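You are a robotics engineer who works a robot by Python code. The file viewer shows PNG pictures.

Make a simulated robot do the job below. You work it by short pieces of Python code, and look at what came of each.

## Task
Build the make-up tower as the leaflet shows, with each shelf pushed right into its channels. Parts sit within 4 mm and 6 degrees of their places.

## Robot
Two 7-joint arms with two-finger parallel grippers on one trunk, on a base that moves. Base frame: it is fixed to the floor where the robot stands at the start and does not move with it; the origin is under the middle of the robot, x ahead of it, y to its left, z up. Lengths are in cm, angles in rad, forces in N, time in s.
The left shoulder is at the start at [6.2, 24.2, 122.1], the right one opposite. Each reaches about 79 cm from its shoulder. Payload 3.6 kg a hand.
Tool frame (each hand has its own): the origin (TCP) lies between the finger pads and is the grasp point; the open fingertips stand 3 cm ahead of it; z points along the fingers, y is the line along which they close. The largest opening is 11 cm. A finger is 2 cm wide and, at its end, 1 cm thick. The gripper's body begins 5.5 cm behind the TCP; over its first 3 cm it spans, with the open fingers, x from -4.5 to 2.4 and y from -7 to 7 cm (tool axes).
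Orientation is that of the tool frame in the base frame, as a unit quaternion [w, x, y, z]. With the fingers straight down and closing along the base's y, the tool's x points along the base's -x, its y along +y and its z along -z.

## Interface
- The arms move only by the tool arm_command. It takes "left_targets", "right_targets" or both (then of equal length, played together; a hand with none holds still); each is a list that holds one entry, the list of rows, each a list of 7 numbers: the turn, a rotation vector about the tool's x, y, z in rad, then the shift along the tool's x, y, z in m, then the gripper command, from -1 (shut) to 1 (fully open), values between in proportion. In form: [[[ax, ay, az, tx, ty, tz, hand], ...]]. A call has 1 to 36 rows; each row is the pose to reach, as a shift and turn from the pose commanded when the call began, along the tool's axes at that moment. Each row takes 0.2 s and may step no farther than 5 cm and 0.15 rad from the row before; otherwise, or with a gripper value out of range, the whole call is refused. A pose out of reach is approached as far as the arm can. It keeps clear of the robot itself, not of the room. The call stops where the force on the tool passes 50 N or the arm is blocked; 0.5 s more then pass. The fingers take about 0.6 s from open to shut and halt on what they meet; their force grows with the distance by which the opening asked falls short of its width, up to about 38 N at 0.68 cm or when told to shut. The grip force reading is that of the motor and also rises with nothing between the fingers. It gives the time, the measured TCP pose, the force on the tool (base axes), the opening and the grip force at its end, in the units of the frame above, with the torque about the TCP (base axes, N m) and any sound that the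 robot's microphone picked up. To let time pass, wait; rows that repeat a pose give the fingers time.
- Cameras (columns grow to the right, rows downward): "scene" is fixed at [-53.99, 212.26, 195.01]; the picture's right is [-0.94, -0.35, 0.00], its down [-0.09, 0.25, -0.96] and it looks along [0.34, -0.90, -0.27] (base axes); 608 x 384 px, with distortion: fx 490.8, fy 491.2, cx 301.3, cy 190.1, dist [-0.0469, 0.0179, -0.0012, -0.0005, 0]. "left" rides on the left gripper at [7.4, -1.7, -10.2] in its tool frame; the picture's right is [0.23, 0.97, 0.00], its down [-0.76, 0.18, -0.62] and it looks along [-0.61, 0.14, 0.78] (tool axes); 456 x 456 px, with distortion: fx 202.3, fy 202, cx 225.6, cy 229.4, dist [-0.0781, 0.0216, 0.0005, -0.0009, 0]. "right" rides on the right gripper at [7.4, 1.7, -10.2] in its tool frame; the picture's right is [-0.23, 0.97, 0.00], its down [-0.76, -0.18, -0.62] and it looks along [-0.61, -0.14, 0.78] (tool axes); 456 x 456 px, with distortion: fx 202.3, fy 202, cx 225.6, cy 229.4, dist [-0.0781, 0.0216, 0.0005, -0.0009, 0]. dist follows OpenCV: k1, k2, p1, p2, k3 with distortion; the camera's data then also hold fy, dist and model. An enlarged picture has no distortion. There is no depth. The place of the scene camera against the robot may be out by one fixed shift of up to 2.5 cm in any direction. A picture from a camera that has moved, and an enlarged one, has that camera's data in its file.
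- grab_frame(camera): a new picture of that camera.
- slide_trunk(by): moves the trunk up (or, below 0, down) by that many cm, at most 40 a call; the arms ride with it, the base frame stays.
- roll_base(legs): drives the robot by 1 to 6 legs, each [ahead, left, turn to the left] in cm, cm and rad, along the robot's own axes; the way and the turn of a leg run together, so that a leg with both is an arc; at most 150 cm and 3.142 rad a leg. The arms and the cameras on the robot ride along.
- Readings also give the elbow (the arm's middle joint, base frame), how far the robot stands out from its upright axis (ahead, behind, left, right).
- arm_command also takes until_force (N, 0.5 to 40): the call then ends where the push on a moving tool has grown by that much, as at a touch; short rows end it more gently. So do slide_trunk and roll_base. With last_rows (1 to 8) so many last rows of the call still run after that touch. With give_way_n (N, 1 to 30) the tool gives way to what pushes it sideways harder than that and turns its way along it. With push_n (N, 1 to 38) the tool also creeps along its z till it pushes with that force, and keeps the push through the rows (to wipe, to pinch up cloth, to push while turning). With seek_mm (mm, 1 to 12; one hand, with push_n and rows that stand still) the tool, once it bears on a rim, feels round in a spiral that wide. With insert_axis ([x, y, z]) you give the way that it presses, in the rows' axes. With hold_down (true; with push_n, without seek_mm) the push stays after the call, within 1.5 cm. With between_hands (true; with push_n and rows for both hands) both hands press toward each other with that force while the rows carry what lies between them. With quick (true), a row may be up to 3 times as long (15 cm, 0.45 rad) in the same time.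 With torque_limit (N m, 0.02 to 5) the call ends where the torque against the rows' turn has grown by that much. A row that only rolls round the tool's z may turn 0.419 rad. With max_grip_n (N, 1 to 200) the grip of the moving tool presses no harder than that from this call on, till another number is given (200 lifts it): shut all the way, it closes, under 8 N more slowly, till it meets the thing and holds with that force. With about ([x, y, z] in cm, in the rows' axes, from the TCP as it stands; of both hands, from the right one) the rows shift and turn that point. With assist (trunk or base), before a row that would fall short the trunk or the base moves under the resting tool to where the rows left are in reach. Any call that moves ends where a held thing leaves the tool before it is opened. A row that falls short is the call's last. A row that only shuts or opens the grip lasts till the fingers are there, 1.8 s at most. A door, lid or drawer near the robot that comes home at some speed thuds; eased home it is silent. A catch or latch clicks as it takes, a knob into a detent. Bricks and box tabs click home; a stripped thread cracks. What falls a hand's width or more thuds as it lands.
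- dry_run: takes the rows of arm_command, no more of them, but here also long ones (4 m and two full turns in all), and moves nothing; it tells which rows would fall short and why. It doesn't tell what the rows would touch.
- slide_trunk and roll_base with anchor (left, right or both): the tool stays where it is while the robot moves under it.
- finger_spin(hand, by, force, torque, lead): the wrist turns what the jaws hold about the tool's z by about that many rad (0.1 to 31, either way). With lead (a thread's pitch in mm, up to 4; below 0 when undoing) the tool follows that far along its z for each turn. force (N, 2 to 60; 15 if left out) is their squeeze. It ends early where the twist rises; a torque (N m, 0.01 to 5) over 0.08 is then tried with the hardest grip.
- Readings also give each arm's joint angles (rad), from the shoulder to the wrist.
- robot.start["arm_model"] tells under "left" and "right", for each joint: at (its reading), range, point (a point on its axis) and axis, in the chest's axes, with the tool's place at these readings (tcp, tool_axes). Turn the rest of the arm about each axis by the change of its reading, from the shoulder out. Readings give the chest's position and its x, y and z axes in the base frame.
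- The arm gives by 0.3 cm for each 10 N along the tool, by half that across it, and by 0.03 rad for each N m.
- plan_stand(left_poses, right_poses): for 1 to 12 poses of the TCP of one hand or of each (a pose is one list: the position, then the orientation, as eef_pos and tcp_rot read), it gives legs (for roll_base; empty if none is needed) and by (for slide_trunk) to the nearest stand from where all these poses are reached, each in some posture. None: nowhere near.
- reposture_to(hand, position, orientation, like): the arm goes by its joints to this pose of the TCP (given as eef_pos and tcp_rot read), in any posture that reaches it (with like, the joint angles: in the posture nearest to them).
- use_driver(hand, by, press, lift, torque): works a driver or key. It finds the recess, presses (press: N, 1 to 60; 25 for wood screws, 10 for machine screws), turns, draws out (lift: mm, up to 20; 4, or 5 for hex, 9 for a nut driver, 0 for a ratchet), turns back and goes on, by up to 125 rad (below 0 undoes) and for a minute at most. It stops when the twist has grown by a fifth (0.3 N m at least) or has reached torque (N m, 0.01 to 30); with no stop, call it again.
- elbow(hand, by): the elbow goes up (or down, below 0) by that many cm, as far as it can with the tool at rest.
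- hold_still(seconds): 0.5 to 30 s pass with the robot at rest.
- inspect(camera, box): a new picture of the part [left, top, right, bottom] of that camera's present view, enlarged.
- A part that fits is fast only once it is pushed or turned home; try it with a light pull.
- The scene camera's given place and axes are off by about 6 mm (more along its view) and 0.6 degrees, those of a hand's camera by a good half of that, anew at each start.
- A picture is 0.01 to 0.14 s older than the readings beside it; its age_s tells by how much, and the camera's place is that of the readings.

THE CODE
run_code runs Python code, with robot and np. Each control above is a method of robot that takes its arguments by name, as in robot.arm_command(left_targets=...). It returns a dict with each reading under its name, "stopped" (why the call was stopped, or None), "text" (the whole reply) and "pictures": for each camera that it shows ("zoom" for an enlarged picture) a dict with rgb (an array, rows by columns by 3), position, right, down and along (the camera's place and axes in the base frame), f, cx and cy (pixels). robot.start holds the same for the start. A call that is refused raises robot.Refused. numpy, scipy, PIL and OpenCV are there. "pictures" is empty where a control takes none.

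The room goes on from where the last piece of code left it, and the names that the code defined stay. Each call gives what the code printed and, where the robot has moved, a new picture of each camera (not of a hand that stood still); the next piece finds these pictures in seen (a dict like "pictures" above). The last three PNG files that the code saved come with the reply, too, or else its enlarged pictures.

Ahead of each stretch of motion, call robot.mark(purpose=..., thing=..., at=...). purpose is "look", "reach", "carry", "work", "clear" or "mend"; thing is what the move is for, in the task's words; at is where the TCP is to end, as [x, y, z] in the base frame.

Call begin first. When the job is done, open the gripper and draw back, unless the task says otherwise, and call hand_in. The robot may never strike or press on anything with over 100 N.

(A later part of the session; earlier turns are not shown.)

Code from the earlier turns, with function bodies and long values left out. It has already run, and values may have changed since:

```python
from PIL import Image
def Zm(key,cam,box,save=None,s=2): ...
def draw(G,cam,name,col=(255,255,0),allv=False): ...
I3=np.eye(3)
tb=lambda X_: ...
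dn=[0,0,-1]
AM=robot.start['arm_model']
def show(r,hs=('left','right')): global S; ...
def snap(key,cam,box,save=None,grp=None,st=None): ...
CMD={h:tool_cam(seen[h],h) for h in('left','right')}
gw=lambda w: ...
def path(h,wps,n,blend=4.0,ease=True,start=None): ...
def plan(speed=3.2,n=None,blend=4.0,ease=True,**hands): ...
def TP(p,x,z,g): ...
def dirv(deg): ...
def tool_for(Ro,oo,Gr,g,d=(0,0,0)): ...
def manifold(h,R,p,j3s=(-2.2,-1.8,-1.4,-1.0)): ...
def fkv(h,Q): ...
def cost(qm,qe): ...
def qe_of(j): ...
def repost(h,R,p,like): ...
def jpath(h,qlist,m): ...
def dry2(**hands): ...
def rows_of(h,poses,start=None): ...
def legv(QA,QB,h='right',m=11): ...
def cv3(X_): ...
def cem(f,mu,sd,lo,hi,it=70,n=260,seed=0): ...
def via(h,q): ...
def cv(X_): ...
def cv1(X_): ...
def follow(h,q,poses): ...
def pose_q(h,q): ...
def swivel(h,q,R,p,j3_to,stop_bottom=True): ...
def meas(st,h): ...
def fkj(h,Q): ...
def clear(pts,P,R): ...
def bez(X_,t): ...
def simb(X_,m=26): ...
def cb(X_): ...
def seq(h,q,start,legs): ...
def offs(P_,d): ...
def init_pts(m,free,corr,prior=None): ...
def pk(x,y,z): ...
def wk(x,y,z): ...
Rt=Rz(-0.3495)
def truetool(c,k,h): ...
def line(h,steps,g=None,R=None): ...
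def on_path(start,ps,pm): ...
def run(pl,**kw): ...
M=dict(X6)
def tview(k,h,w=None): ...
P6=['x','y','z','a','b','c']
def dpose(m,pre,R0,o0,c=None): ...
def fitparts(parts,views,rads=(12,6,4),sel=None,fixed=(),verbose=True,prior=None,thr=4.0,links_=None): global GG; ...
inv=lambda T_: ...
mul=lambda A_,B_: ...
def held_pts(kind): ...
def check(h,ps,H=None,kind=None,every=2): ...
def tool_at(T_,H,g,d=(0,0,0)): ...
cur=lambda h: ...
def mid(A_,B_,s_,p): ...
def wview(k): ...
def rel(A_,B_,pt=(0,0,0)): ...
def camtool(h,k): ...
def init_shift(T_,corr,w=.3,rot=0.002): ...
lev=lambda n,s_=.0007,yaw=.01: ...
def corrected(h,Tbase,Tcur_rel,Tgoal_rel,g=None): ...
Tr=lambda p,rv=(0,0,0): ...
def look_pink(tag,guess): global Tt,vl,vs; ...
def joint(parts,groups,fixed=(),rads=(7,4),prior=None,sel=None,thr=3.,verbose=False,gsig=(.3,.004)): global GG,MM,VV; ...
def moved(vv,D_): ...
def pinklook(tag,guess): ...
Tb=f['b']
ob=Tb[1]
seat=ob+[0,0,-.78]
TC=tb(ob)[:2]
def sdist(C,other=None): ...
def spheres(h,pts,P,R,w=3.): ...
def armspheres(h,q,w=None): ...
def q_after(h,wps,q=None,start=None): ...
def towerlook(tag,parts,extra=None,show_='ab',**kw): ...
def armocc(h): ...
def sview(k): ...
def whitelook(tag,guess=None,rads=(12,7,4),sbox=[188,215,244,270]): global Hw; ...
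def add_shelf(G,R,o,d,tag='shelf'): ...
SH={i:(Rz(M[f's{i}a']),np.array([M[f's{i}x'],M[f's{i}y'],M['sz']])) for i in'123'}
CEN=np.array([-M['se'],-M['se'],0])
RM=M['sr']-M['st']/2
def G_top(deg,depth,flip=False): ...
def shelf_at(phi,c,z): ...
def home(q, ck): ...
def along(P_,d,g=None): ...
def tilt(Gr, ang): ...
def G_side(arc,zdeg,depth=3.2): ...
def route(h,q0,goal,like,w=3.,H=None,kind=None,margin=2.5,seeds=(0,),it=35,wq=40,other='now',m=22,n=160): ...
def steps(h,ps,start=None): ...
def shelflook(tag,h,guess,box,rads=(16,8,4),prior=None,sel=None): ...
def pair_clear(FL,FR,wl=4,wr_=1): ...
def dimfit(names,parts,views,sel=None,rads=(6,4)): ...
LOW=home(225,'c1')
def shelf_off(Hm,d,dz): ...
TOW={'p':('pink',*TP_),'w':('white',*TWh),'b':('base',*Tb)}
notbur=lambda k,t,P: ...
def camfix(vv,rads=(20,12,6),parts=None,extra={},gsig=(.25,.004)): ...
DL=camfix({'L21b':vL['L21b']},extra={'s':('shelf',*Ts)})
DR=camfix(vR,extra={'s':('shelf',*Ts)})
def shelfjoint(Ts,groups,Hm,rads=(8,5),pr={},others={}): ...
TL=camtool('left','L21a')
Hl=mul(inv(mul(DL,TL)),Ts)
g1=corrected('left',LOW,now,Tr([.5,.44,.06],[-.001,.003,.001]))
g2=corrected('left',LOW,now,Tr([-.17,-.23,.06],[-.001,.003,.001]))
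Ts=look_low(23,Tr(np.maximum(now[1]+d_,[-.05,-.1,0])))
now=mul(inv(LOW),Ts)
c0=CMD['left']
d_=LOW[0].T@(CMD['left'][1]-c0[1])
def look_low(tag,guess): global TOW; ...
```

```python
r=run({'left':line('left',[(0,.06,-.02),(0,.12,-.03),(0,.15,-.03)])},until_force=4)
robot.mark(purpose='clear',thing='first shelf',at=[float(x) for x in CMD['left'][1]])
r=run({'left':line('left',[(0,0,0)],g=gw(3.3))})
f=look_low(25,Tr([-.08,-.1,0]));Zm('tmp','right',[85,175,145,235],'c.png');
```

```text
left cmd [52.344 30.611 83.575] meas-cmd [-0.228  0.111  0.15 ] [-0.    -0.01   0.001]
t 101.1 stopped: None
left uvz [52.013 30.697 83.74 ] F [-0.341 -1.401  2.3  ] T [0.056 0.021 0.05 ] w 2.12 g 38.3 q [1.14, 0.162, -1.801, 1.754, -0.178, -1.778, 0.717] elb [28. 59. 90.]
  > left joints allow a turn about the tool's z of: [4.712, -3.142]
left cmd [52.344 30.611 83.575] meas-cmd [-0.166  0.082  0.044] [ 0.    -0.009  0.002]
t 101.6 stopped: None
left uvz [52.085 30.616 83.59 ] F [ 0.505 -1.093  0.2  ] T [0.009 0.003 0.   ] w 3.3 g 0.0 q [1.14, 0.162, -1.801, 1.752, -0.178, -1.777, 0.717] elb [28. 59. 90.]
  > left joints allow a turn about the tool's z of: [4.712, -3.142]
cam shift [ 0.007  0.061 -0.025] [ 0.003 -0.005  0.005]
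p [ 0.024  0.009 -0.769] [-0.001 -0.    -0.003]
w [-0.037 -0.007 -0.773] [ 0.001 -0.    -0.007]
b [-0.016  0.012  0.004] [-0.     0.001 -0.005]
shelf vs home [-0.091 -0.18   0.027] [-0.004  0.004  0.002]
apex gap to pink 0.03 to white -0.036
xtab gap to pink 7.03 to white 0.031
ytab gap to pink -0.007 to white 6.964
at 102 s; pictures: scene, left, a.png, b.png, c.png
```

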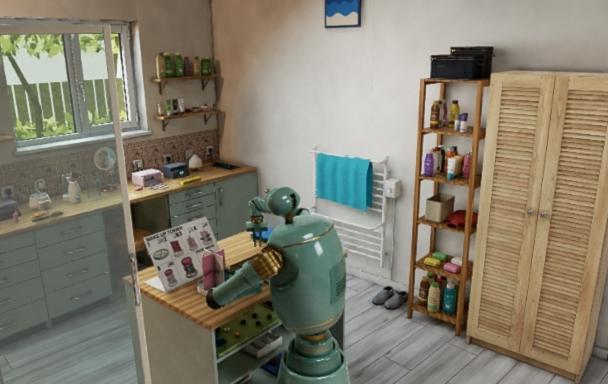

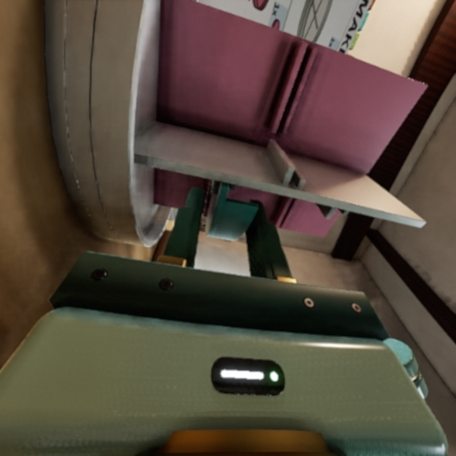

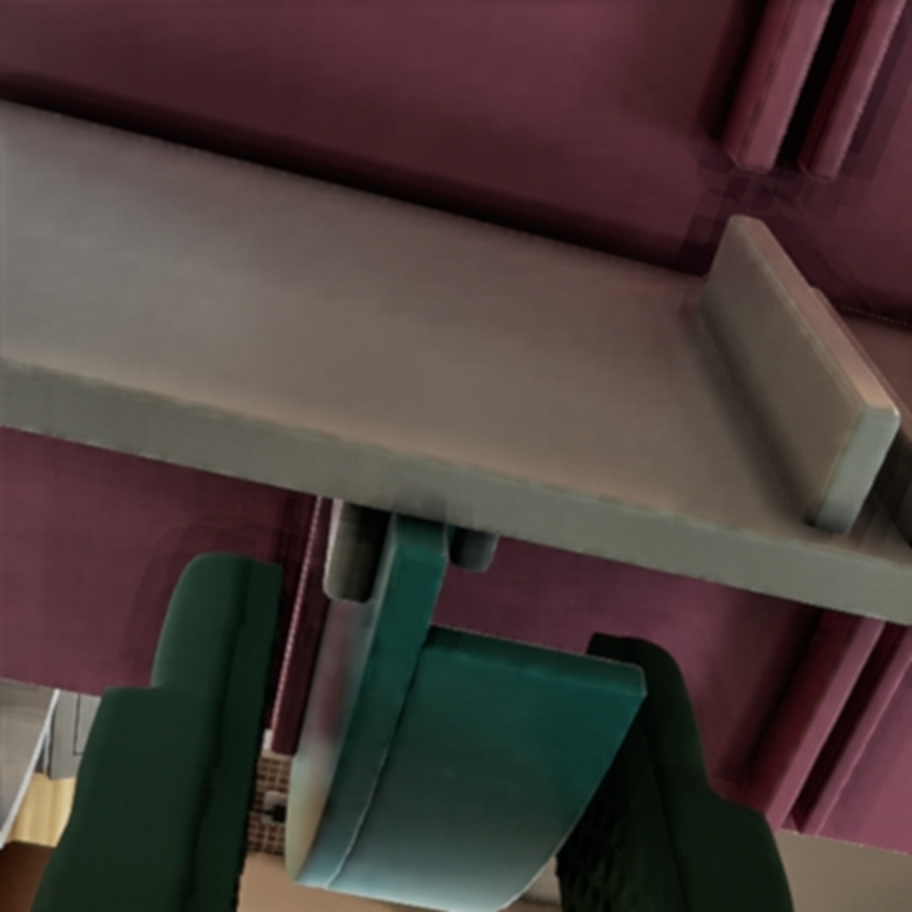

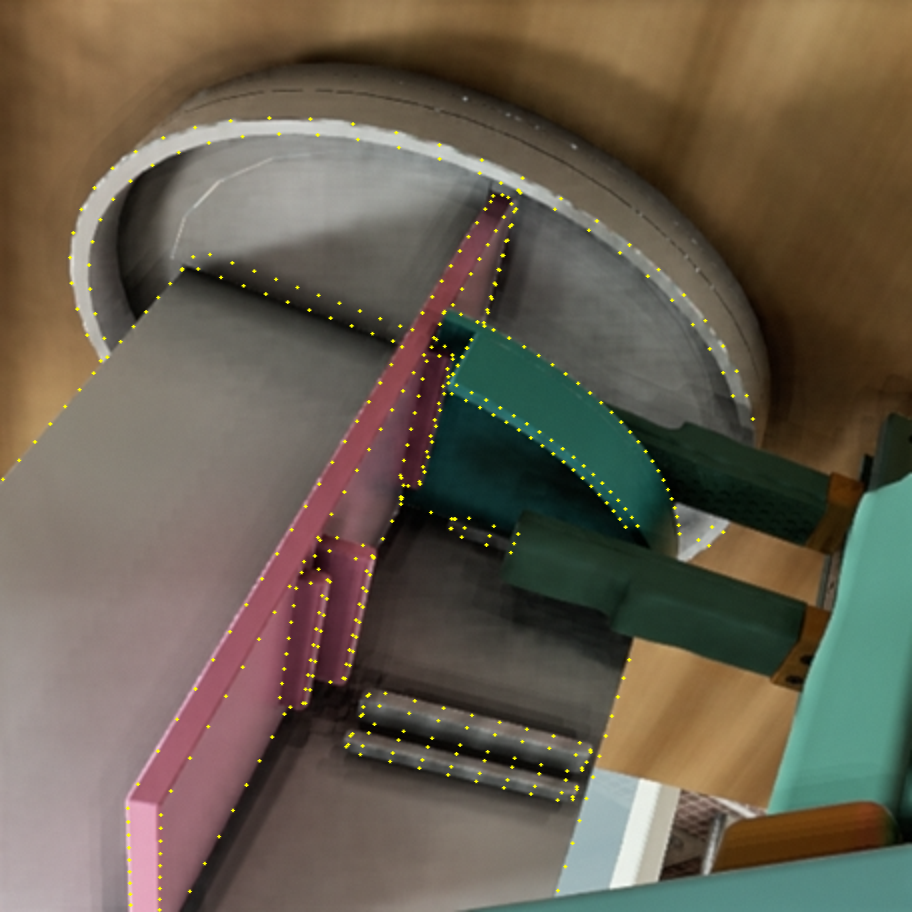

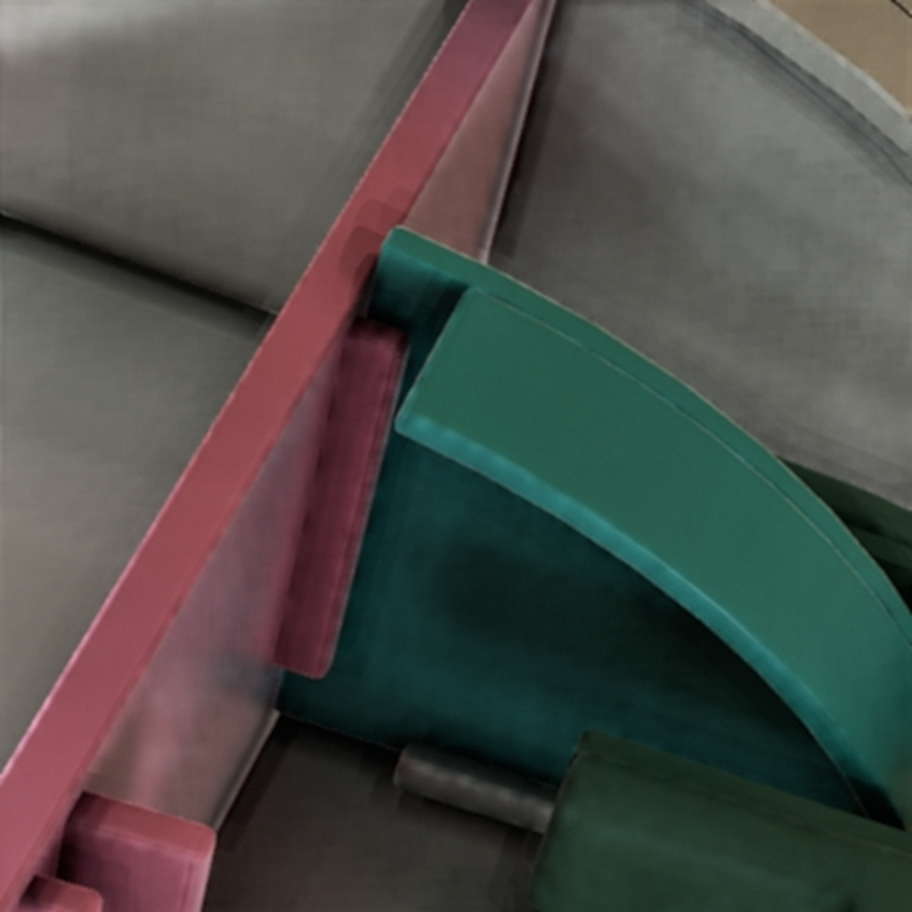

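```python
import inspect as _i
names=['TP','axes','offs','along','tool_for','tool_at','home','shelf_at','shelf_off','G_top','tilt','plan','path','line','steps','run','dry2','corrected','follow','check','q_after','seq','manifold','ikw','route','armspheres','pair_clear','snap','wview','tview','sview','camtool','meas','fitparts','joint','camfix','moved','shelfjoint','shelflook','draw','lev','sdist','rel','Tr','cur','gw','look_low']
r=robot.grab_frame(camera='scene');Image.fromarray(r['pictures']['scene']['rgb']).resize((1216,768),Image.LANCZOS).save('a.png')
r=robot.grab_frame(camera='right');Image.fromarray(r['pictures']['right']['rgb']).resize((912,912),Image.LANCZOS).save('b.png')
r=robot.grab_frame(camera='left');Image.fromarray(r['pictures']['left']['rgb']).resize((912,912),Image.LANCZOS).save('c.png')
print(CEN,RM,TC,seat,ob)
for k,v in TOW.items(): print(k,v[0],rel(Tb,v[1:]))
for k,v in f.items(): print(k,rel(Tb,v))
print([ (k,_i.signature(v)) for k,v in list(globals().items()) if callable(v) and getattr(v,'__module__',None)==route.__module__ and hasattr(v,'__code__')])
```

```text
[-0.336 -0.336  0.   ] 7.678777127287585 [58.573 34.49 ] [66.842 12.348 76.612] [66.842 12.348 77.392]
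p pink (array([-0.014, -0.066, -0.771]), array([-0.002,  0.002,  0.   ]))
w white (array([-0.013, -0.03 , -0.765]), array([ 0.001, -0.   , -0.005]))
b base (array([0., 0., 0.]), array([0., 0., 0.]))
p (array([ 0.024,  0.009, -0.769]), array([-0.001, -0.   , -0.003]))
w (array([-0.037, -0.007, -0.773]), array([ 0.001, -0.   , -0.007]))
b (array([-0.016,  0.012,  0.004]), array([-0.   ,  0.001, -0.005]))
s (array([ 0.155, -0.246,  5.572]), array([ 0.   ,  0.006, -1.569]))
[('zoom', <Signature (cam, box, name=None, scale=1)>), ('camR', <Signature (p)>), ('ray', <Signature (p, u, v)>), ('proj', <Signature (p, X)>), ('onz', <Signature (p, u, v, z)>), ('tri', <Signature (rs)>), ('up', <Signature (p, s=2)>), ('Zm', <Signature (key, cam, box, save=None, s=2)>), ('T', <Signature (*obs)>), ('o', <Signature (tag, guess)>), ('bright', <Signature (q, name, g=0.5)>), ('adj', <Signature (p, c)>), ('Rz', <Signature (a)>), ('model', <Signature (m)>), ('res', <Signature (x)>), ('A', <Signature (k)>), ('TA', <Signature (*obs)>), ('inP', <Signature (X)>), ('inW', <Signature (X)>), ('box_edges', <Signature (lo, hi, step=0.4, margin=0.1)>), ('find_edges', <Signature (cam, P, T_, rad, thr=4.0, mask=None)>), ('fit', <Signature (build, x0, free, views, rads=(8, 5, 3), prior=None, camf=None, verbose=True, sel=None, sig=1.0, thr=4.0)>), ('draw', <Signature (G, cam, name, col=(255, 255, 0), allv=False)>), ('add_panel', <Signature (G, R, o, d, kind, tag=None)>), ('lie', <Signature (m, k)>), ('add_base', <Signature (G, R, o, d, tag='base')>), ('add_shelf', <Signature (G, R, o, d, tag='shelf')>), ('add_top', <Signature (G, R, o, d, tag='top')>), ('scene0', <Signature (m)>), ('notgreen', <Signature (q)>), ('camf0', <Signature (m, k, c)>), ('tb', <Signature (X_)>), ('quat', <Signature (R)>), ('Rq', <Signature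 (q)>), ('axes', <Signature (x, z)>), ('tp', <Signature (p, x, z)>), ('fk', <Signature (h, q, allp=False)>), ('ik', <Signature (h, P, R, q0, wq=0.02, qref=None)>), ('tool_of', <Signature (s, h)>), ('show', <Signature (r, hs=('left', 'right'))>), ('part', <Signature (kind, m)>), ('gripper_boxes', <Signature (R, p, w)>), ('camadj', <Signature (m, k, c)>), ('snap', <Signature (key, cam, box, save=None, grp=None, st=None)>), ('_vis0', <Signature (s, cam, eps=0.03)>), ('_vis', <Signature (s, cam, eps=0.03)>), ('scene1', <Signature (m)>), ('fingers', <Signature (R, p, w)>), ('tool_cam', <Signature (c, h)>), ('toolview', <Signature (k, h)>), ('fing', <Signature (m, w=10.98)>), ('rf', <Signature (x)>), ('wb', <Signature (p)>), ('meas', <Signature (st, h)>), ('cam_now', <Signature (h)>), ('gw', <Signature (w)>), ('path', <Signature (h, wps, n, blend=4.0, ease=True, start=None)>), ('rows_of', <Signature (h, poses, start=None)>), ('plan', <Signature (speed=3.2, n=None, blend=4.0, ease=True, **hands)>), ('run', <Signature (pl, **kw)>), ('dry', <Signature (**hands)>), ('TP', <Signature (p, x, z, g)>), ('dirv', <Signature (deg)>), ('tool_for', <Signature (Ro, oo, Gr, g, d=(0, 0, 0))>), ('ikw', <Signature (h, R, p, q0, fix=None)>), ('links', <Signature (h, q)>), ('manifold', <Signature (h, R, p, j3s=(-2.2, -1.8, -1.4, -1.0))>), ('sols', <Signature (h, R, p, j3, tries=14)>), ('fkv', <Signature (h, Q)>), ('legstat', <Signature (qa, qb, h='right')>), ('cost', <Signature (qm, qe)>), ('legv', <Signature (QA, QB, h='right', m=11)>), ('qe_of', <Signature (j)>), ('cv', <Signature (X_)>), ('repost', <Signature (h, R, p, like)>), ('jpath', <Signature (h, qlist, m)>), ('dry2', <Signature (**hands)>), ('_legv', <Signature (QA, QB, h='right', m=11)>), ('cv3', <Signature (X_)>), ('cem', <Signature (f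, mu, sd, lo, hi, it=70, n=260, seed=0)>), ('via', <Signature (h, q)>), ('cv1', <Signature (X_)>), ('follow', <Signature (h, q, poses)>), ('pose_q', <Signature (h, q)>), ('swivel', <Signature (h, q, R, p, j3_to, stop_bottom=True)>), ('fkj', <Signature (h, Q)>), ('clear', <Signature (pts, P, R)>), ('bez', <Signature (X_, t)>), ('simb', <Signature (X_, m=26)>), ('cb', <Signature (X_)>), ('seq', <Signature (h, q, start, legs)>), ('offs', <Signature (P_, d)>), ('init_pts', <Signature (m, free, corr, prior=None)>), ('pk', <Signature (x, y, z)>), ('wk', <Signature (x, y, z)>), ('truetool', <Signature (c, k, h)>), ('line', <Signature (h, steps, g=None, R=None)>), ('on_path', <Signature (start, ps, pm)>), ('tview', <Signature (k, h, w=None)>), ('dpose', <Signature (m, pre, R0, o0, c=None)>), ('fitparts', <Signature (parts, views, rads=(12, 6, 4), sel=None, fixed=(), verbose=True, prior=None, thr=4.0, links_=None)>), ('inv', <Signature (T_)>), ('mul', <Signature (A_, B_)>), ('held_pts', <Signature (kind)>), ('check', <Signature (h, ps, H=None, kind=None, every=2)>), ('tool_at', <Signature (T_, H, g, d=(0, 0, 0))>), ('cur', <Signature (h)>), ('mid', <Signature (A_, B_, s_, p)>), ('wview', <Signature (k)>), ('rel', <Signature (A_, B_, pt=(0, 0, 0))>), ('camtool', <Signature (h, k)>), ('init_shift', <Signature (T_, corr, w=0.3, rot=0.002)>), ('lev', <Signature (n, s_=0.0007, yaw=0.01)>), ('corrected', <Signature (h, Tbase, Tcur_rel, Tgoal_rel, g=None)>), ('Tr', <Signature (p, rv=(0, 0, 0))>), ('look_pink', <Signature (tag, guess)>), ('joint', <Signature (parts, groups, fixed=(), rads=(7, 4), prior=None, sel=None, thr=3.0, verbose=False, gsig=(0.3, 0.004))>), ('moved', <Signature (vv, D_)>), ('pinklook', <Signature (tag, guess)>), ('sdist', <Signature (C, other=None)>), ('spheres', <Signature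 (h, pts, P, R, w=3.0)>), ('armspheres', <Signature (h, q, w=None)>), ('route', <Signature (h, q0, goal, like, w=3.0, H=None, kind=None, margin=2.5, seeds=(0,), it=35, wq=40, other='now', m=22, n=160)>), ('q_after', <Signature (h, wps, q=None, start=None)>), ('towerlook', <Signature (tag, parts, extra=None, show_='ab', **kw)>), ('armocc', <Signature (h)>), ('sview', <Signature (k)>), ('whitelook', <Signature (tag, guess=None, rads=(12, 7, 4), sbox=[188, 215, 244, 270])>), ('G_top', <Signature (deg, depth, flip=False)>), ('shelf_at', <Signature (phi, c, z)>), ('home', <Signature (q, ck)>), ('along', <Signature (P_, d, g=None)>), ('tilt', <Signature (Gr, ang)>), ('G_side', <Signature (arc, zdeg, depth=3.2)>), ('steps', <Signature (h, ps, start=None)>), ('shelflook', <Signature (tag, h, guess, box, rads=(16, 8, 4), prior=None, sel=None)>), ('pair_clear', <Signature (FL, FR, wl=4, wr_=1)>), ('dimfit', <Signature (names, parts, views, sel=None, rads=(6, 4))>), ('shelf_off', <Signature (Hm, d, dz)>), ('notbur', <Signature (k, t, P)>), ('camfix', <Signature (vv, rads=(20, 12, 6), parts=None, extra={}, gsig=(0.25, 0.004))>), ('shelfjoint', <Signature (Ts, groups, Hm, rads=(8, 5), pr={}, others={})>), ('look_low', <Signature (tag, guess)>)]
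at 102 s; pictures: a.png, b.png, c.png
```

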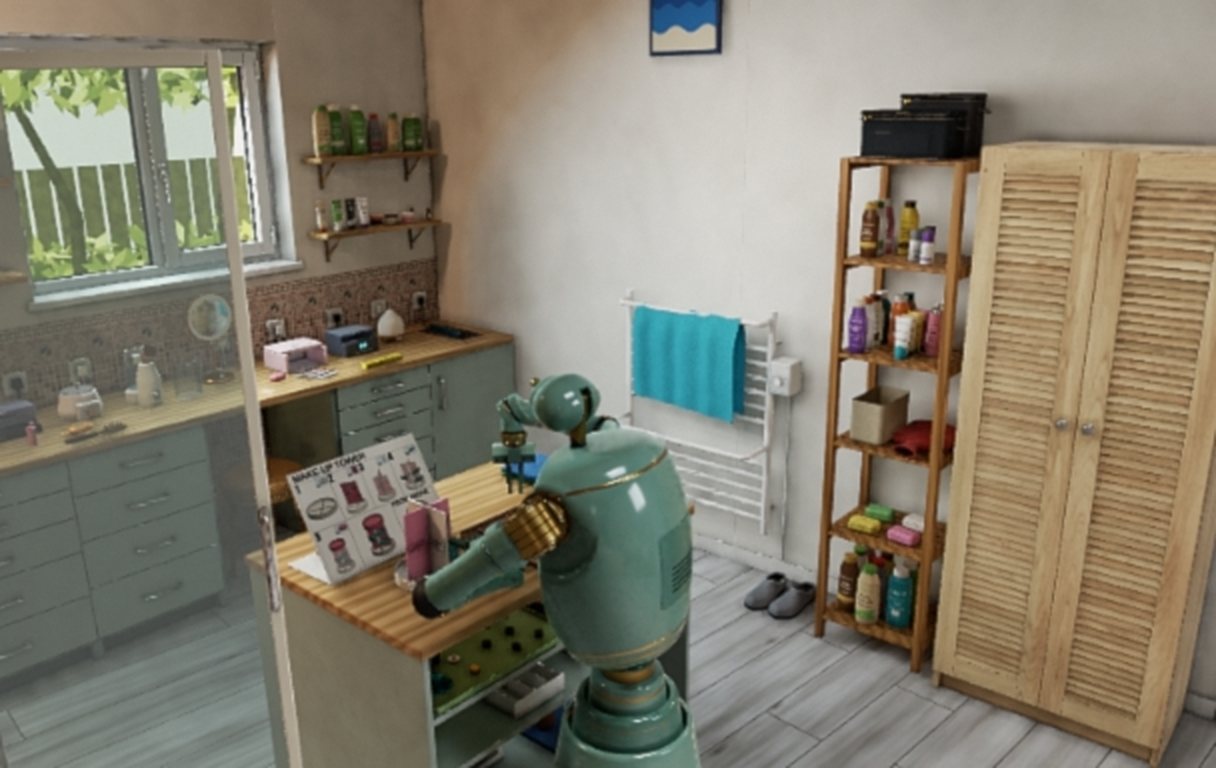

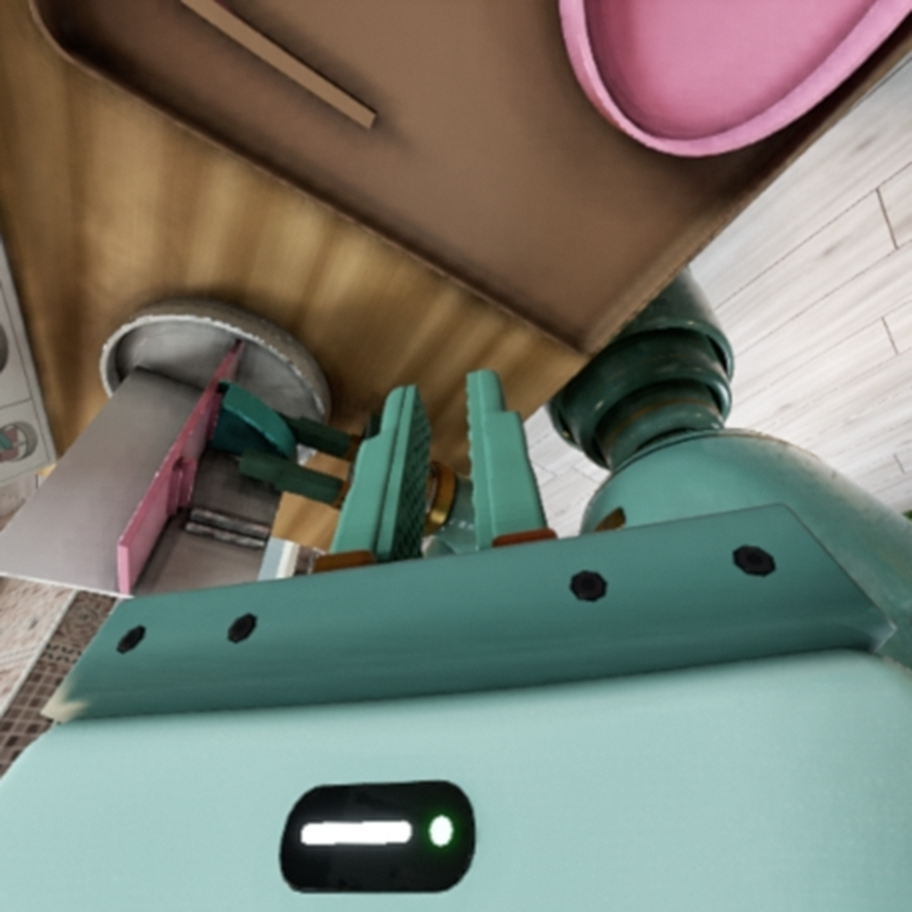

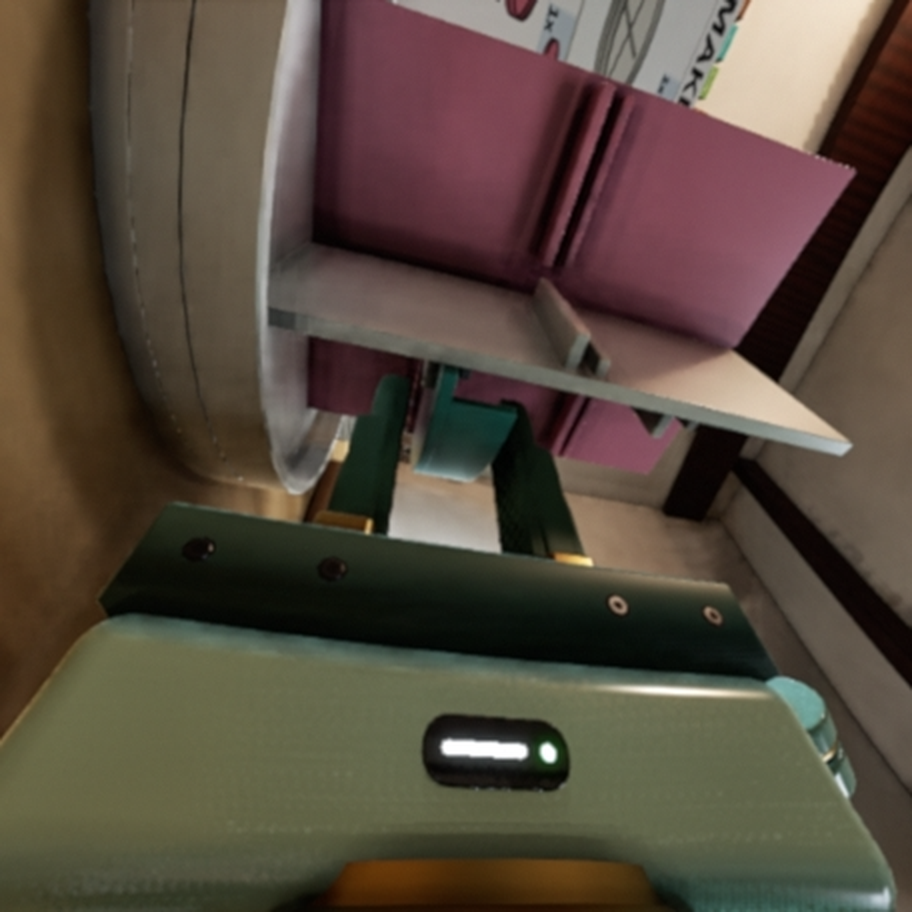

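```python
CH=(np.array(S['chest axes']).T,np.array(S['chest position']))
TOW={'p':('pink',*f['p']),'w':('white',*f['w']),'b':('base',*f['b'])};S1=f['s']
print('right axes (table)',(Rt.T@CMD['right'][0]).round(2))
G2=G_top(45,1.3,True);g2=gw(2.2)
pick2=tool_for(*SH['2'],G2,g2);hov2=offs(pick2,[0,0,3.0])
UP=home(225,'c3');pl2=tool_for(*UP,G2,-1)
print(tb(pick2[1]),tb(pl2[1]))
manifold('right',*hov2[:2]);print();manifold('right',*pl2[:2])
Lret=offs(cur('left'),[-6.5,0,0])
psL,_=path('left',[Lret],8);check('left',psL);dry2(left=psL)
psR,L_=path('right',[offs(hov2,[0,0,3]),hov2],20);check('right',psR);print(steps('right',psR),L_)
```

```text
right axes (table) [[ 0.69 -0.71 -0.12]
 [-0.69 -0.71  0.14]
 [-0.19 -0.02 -0.98]]
[ 50.141 -21.82   80.404] [53.152 29.052 93.508]
   [ 2.29  1.79 -2.2   1.79 -2.24  1.74 -2.68]  | [ 2.29  1.79 -2.2   1.79  1.97 -1.74  1.53]  elb [ 22. -27. 106.]
   [ 1.78  1.75 -1.8   1.79 -2.09  1.58 -2.6 ]  | [ 1.78  1.75 -1.8   1.79  1.99 -1.58  1.48]  elb [ 23. -27. 109.]
   [ 1.3   1.74 -1.4   1.79 -1.98  1.47 -2.56]  | [ 1.3   1.74 -1.4   1.79  2.01 -1.47  1.43]  elb [ 23. -27. 112.]
   [ 0.81  1.78 -1.    1.79 -1.85  1.33 -2.51]  | [ 0.81  1.78 -1.    1.79  2.04 -1.33  1.38]  elb [ 24. -27. 114.]

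   [ 2.34  0.3  -2.2   1.7  -1.43  1.3   1.79]  | [ 2.34  0.29 -2.2   1.7   2.44 -1.3  -0.62]  elb [ 45.   4. 124.]
   [ 2.04  0.42 -1.8   1.7  -1.89  1.7   1.76]  | [ 2.04  0.42 -1.8   1.7   2.29 -1.7  -0.35]  elb [ 48.   1. 116.]
   [ 1.73  0.43 -1.4   1.7  -2.35  2.13  1.56]  | [ 1.73  0.43 -1.4   1.7   2.26 -2.13 -0.11]  elb [ 49.   1. 108.]
   [ 1.43  0.32 -1.    1.7  -3.11  2.77  1.03]! | [ 1.43  0.32 -1.    1.7   2.45 -2.77  0.3 ]  elb [ 47.   3. 100.]
 0 tcp [52.  30.6 83.6] q [ 1.14  0.16 -1.8   1.76 -0.17 -1.78  0.71] e 0.000 elb [28. 59. 90.] wr [33. 31. 84.]
 2 tcp [50.2 30.6 83.6] q [ 1.11  0.18 -1.8   1.81 -0.18 -1.82  0.71] e 0.000 elb [28. 59. 90.] wr [31. 31. 84.]
 4 tcp [47.9 30.6 83.6] q [ 1.07  0.2  -1.81  1.87 -0.19 -1.88  0.7 ] e 0.000 elb [27. 59. 89.] wr [29. 31. 84.]
 6 tcp [46.2 30.6 83.6] q [ 1.04  0.21 -1.82  1.91 -0.21 -1.93  0.7 ] e 0.000 elb [26. 59. 88.] wr [27. 31. 84.]
 7 tcp [45.8 30.6 83.6] q [ 1.03  0.21 -1.83  1.92 -0.21 -1.93  0.7 ] e 0.000 elb [26. 59. 88.] wr [27. 31. 84.]
every row is in reach
 0 tcp [49.4 11.2 97.2] q [ 1.46  1.01 -0.95  2.1   2.58 -2.31 -0.13] e 0.000 elb [ 41. -16. 105.] wr [ 52.   8. 116.]
 2 tcp [49.5  8.2 96.2] q [ 1.41  1.13 -0.93  2.13  2.51 -2.22 -0.  ] e 0.000 elb [ 39. -19. 106.] wr [ 51.   5. 115.]
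 4 tcp [49.6  4.3 94.9] q [ 1.34  1.29 -0.92  2.16  2.42 -2.09  0.15] e 0.000 elb [ 35. -22. 107.] wr [ 51.   1. 114.]
 6 tcp [49.7  0.4 93.6] q [ 1.28  1.43 -0.92  2.16  2.33 -1.95  0.3 ] e 0.000 elb [ 32. -24. 108.] wr [ 50.  -3. 112.]
 8 tcp [49.7 -3.6 92.4] q [ 1.23  1.55 -0.95  2.15  2.25 -1.82  0.47] e 0.000 elb [ 28. -26. 110.] wr [ 50.  -6. 111.]
10 tcp [49.8 -7.5 91.1] q [ 1.19  1.65 -0.99  2.12  2.19 -1.71  0.65] e 0.000 elb [ 26. -27. 111.] wr [ 49. -10. 110.]
12 tcp [ 49.9 -11.4  89.8] q [ 1.15  1.73 -1.03  2.06  2.14 -1.62  0.85] e 0.000 elb [ 24. -27. 113.] wr [ 49. -13. 109.]
14 tcp [ 50.  -15.3  88.5] q [ 1.11  1.77 -1.07  1.99  2.1  -1.56  1.06] e 0.000 elb [ 23. -27. 114.] wr [ 49. -16. 107.]
16 tcp [ 50.1 -19.2  87.2] q [ 1.07  1.79 -1.1   1.89  2.09 -1.51  1.29] e 0.000 elb [ 23. -27. 114.] wr [ 50. -20. 106.]
18 tcp [ 50.1 -21.8  85. ] q [ 1.04  1.78 -1.14  1.8   2.06 -1.45  1.42] e 0.000 elb [ 23. -27. 114.] wr [ 50. -22. 104.]
19 tcp [ 50.1 -21.8  83.4] q [ 1.03  1.76 -1.17  1.79  2.02 -1.4   1.41] e 0.000 elb [ 24. -27. 113.] wr [ 50. -22. 102.]
(np.float64(0.178), np.float64(2.06)) 104.00934164036761
at 102 s; pictures: scene
```

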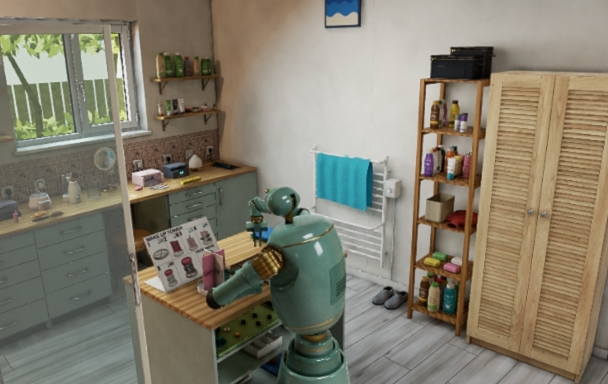

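```python
print(np.array(AM['right']['range']).round(2).T)
MID=home(135,'c2')
for fl2 in(True,False):
    G_=G_top(45,1.3,fl2);pk_=tool_for(*SH['2'],G_,g2);pl_=tool_for(*shelf_off(UP,3,.3),G_,-1)
    print('flip',fl2)
    q_,st_=seq('right',S['right_joint angles'],CMD['right'],[('hover',[offs(pk_,[0,0,6]),offs(pk_,[0,0,3])]),('pick',[pk_])])
    for sg in(1,-1):
        a0=np.degrees(np.arctan2(*(Rt.T@pk_[0])[1::-1,0]));a1=np.degrees(np.arctan2(*(Rt.T@pl_[0])[1::-1,0]));da=(a1-a0)%360 if sg>0 else (a1-a0)%360-360
        m_=TP((tb(pk_[1])+tb(pl_[1]))/2+[0,0,6],dirv(a0+da/2),dn,-1)
        print(' turn',round(da));seq('right',q_,st_,[('carry',[offs(pk_,[0,0,6]),m_,pl_])])
```

```text
[[-1.15 -0.4  -2.57  0.03 -2.86 -2.86 -3.  ]
 [ 2.97  2.57  2.57  2.51  2.86  2.86  3.  ]]
flip True
hover      [ 1.04  1.76 -1.18  1.79  2.02 -1.4   1.41] maxerr 0.0 |q|max [1.5 1.8 1.2 2.2 2.6 2.3 1.4] maxstep 0.05 elb [ 24. -27. 113.] min z 105.0
pick       [ 1.01  1.72 -1.23  1.76  1.96 -1.31  1.38] maxerr 0.0 |q|max [1.  1.8 1.2 1.8 2.  1.4 1.4] maxstep 0.03 elb [ 25. -27. 112.] min z 112.0
 turn 176
carry      [ 1.43  0.41 -1.02  1.84  2.5  -2.74  0.36] maxerr 0.0 |q|max [1.4 1.8 1.2 2.2 2.5 2.7 1.4] maxstep 0.05 elb [ 47.   1. 101.] min z 101.0
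 turn -184
carry      [-1.15  2.53  0.66  2.51  2.81  1.47  2.98] maxerr 0.925 |q|max [1.2 2.5 1.2 2.5 2.8 1.9 3. ] maxstep 0.97 elb [ 47.  -6. 113.] min z 110.0
flip False
hover      [ 0.85  1.78 -1.03  1.79  2.04 -1.35 -1.76] maxerr 0.0 |q|max [1.5 1.8 1.  2.1 2.6 2.3 1.8] maxstep 0.14 elb [ 24. -27. 114.] min z 105.0
pick       [ 0.83  1.73 -1.08  1.76  1.97 -1.27 -1.78] maxerr 0.0 |q|max [0.8 1.8 1.1 1.8 2.  1.3 1.8] maxstep 0.03 elb [ 25. -27. 113.] min z 113.0
 turn 176
carry      [ 1.4   0.39 -0.98  1.84  2.59 -2.86 -2.68] maxerr 0.0 |q|max [1.4 1.8 1.1 2.2 2.6 2.9 2.7] maxstep 0.07 elb [ 47.   1. 100.] min z 100.0
 turn -184
carry      [ 1.85  0.52 -1.55  1.84  2.27 -1.96  3.  ] maxerr 0.0 |q|max [1.9 1.8 1.5 2.2 2.4 2.4 3. ] maxstep 0.16 elb [ 48.  -2. 112.] min z 104.0
at 102 s; pictures: none, as the robot has not moved
```

```python
G2=G_top(57,1.3,False);pick2=tool_for(*SH['2'],G2,g2);hov2=offs(pick2,[0,0,2.6])
pl_=tool_for(*shelf_off(UP,3,.3),G2,-1)
w1=[offs(pick2,[0,1.5,7]),hov2]
q_,st_=seq('right',S['right_joint angles'],CMD['right'],[('hover',w1),('pick',[pick2])])
yaw=lambda P_:np.degrees(np.arctan2(*(Rt.T@P_[0])[1::-1,0]))
a0=yaw(pick2);a1=yaw(pl_);da=(a1-a0)%360-360;print(a0,a1,da)
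m_=TP((tb(pick2[1])+tb(pl_[1]))/2+[0,0,6],dirv(a0+da/2),dn,-1)
q2_,st2_=seq('right',q_,st_,[('carry',[offs(pick2,[0,0,6]),m_,pl_]),('in',[tool_for(*UP,G2,-1)])])
G3=G_top(45,.85,True);pk3=tool_for(*SH['3'],G3,g2);pl3=tool_for(*shelf_off(MID,3,.3),G3,-1)
q3_,st3_=seq('right',q2_,st2_,[('to3',[offs(tool_for(*UP,G2,-1),[-2,-2,6]),offs(pk3,[0,3,9]),pk3]),('carry3',[offs(pk3,[0,0,7]),TP([43,20,95],dirv(200),dn,-1),TP([45,40,92],dirv(225),dn,-1),pl3])])
pl=plan(n=15,right=w1);psL,_=path('left',[Lret],9);psL=psL+[psL[-1]]*6
check('right',pl['right']);print(steps('right',pl['right']),steps('left',psL));dry2(right=pl['right'],left=psL)
```

```text
hover      [ 0.86  1.8  -1.08  1.86  2.   -1.3  -1.94] maxerr 0.0 |q|max [1.5 1.8 1.1 2.1 2.6 2.3 1.9] maxstep 0.17 elb [ 24. -27. 115.] min z 105.0
pick       [ 0.85  1.76 -1.12  1.83  1.95 -1.24 -1.95] maxerr 0.0 |q|max [0.9 1.8 1.1 1.9 2.  1.3 2. ] maxstep 0.02 elb [ 24. -27. 114.] min z 114.0
-28.415740714040215 147.08966804666565 -184.49459123929412
carry      [ 1.73  0.53 -1.4   1.82  2.28 -2.13  2.84] maxerr 0.0 |q|max [1.7 1.8 1.4 2.2 2.4 2.4 2.8] maxstep 0.17 elb [ 48.  -2. 109.] min z 104.0
in         [ 1.72  0.46 -1.39  1.68  2.25 -2.14  2.78] maxerr 0.0 |q|max [1.7 0.5 1.4 1.8 2.3 2.1 2.8] maxstep 0.05 elb [ 49.   0. 108.] min z 108.0
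to3        [ 1.71  1.99 -1.86  1.96  1.87 -1.44  1.52] maxerr 0.0 |q|max [1.9 2.  1.9 2.3 2.5 2.2 2.9] maxstep 0.1 elb [ 15. -28. 110.] min z 109.0
carry3     [ 1.6   0.   -1.3   1.32  2.09 -2.22  1.51] maxerr 0.0 |q|max [1.8 2.  1.8 2.5 2.4 2.2 2.2] maxstep 0.11 elb [ 47.  14. 105.] min z 105.0
 0 tcp [49.4 11.  97.1] q [ 1.45  1.02 -0.94  2.1   2.59 -2.33 -0.17] e 0.000 elb [ 41. -16. 105.] wr [ 52.   8. 116.]
 2 tcp [49.3  6.6 95.7] q [ 1.34  1.14 -0.86  2.13  2.56 -2.32 -0.33] e 0.000 elb [ 38. -20. 105.] wr [ 51.   4. 114.]
 4 tcp [49.2  1.  93.9] q [ 1.14  1.31 -0.73  2.15  2.47 -2.24 -0.61] e 0.000 elb [ 34. -23. 106.] wr [ 51.  -1. 113.]
 6 tcp [49.1 -4.6 92.1] q [ 0.94  1.51 -0.64  2.13  2.32 -2.01 -0.98] e 0.000 elb [ 29. -25. 109.] wr [ 50.  -6. 111.]
 8 tcp [ 49.  -10.3  90.3] q [ 0.86  1.7  -0.73  2.08  2.2  -1.73 -1.36] e 0.000 elb [ 26. -27. 113.] wr [ 50. -11. 109.]
10 tcp [ 48.9 -15.9  88.5] q [ 0.87  1.81 -0.88  2.    2.13 -1.53 -1.67] e 0.000 elb [ 23. -27. 115.] wr [ 49. -16. 107.]
12 tcp [ 48.8 -20.   85.5] q [ 0.88  1.83 -1.02  1.9   2.05 -1.38 -1.89] e 0.000 elb [ 23. -27. 116.] wr [ 49. -20. 104.]
14 tcp [ 48.8 -20.9  83. ] q [ 0.87  1.8  -1.08  1.86  2.   -1.3  -1.94] e 0.000 elb [ 24. -27. 115.] wr [ 49. -21. 102.]
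(np.float64(0.031), np.float64(2.95)) (np.float64(0.0), np.float64(0.97))
every row is in reach
at 102 s; pictures: scene
```

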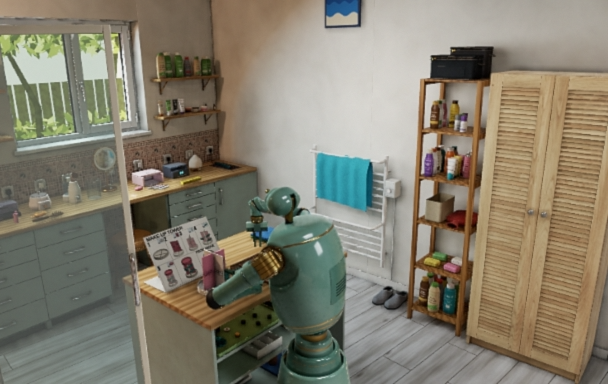

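```python
robot.mark(purpose='reach',thing='second shelf (left hand draws back from the lowest shelf)',at=[float(x) for x in hov2[1]])
S=run({'right':pl['right'],'left':psL})
r=robot.grab_frame(camera='right');Image.fromarray(r['pictures']['right']['rgb']).resize((912,912),Image.LANCZOS).save('b.png')
r=robot.grab_frame(camera='left');Image.fromarray(r['pictures']['left']['rgb']).resize((912,912),Image.LANCZOS).save('c.png')
```

```text
right cmd [ 48.816 -20.912  83.004] meas-cmd [ 0.073 -0.088 -0.127] [-0.001  0.     0.004]
left cmd [45.844 30.611 83.575] meas-cmd [-0.191  0.022  0.097] [-0.001 -0.011  0.001]
t 105.2 stopped: None
right uvz [ 48.896 -20.911  82.88 ] F [-0.033 -1.077  0.6  ] T [-0.025 -0.02  -0.03 ] w 2.21 g 0.0 q [0.887, 1.803, -1.094, 1.862, 2.002, -1.312, -1.939] elb [ 23. -27. 115.]
left uvz [45.678 30.644 83.7  ] F [ 0.495  0.393 -0.1  ] T [-0.006 -0.013  0.03 ] w 3.3 g 0.0 q [1.025, 0.213, -1.824, 1.93, -0.227, -1.939, 0.693] elb [26. 59. 88.]
  > left joints allow a turn about the tool's z of: [5.061, -3.316]
  > right joints allow a turn about the tool's z of: [5.76, -1.047]
at 105 s; pictures: scene, right, left, b.png, c.png
```

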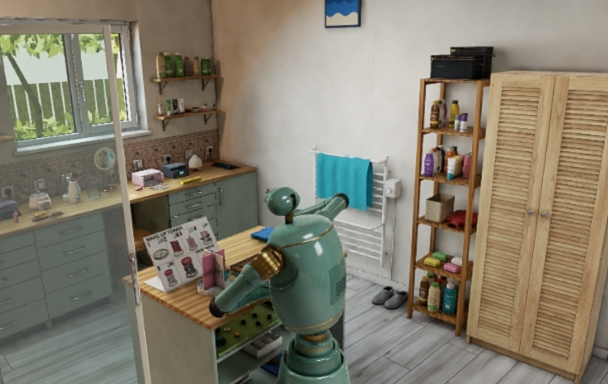

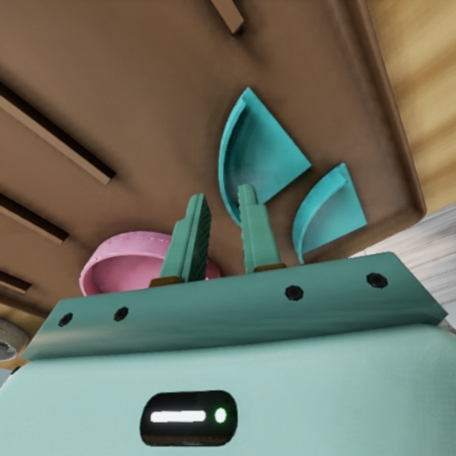

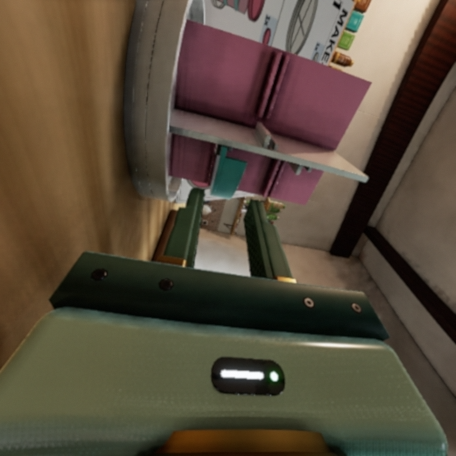

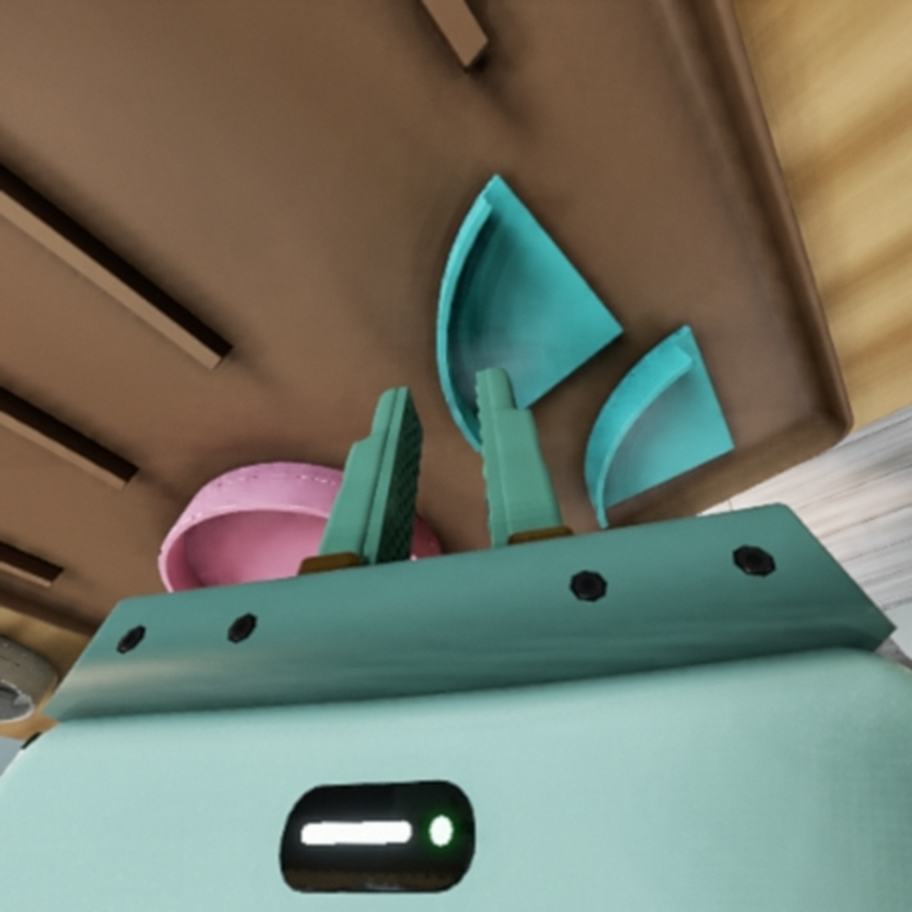

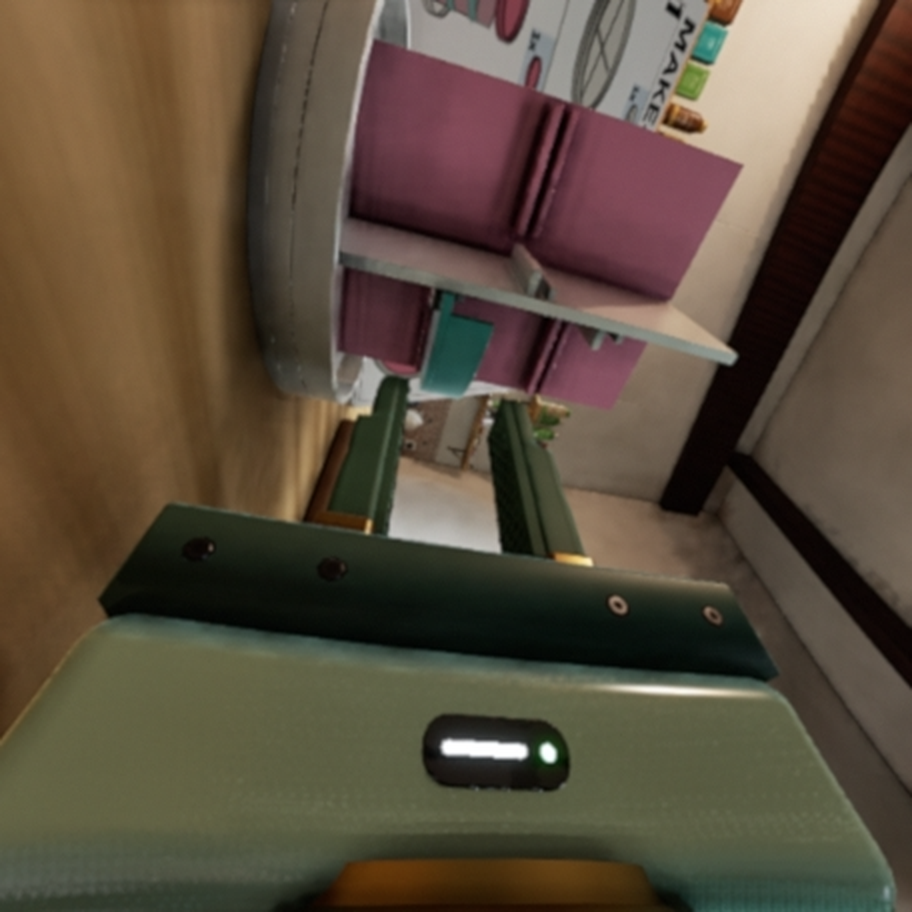

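```python
T2,Tt=shelflook('s2h','right',SH['2'],[190,70,380,260],prior={**lev('s',.002,.05),'sz':(0,.1)})
print('shift',rel(SH['2'],T2),'tool vs cmd',rel(CMD['right'],Tt))
print('tool in shelf',rel(T2,Tt)[0],'wanted',G2[1])
```

```text
sx=0.0193(0.006) sy=-0.0218(0.005) sz=-0.0448(0.019) sa=-0.0015(0.002) sb=-0.0017(0.002) sc=-0.0067(0.002)
{'Rs2h': (74, 0.78)}
shift (array([ 0.004,  0.004, -0.048]), array([-0.001, -0.002, -0.007])) tool vs cmd (array([0.142, 0.126, 0.13 ]), array([-0.001,  0.001, -0.004]))
tool in shelf [3.865 5.937 6.056] wanted [3.846 6.104 3.54 ]
at 105 s; pictures: a.png
```

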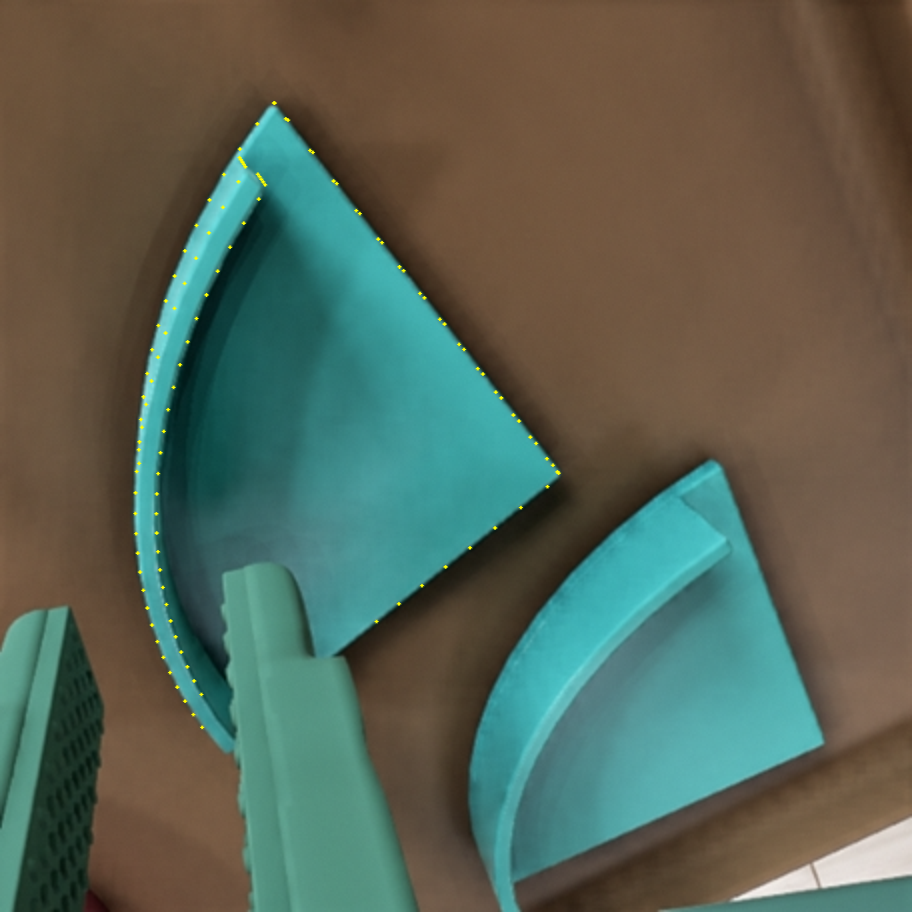

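```python
d_=T2[0]@(G2[1]-rel(T2,Tt)[0]);print(tb(d_))
gp=(CMD['right'][0],CMD['right'][1]+d_*[.6,.6,1],g2)
ps,_=path('right',[gp],4)
ps+= [(gp[0],gp[1],g2),(gp[0],gp[1],gw(1.0)),(gp[0],gp[1],-1),(gp[0],gp[1],-1)]
robot.mark(purpose='reach',thing='second shelf',at=[float(x) for x in gp[1]])
S=run({'right':ps})
T2g,Tt=shelflook('s2g','right',T2,[160,40,380,260],prior={**lev('s',.01,.05),'sz':(0,.1)})
H2=mul(inv(Tt),T2g);print('tool in shelf',rel(T2g,Tt),'moved',rel(T2,T2g))
print('tilt of shelf against tool z',H2[0][:,2])
```

```text
[-0.026  0.163 -2.516]
right cmd [ 48.801 -20.815  80.488] meas-cmd [ 0.035 -0.032 -0.013] [-0.002 -0.     0.006]
t 107.2 stopped: None
right uvz [ 48.811 -20.793  80.45 ] F [-0.291  1.384 -0.6  ] T [ 0.021  0.029 -0.01 ] w 0.23 g 37.9 q [0.862, 1.763, -1.129, 1.838, 1.944, -1.248, -1.948] elb [ 24. -27. 113.]
  > right joints allow a turn about the tool's z of: [5.76, -1.047]
sx=-0.0872(0.018) sy=0.1297(0.005) sz=-0.1871(0.044) sa=-0.0082(0.005) sb=-0.0293(0.006) sc=0.0545(0.002)
{'Rs2g': (46, 0.23)}
tool in shelf (array([4.253, 5.969, 3.834]), array([ 2.983, -0.952, -0.048])) moved (array([ 0.049, -0.058, -0.276]), array([ 0.   , -0.031,  0.054]))
tilt of shelf against tool z [-0.026  0.019 -0.999]
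at 107 s; pictures: scene, right, a.png
```

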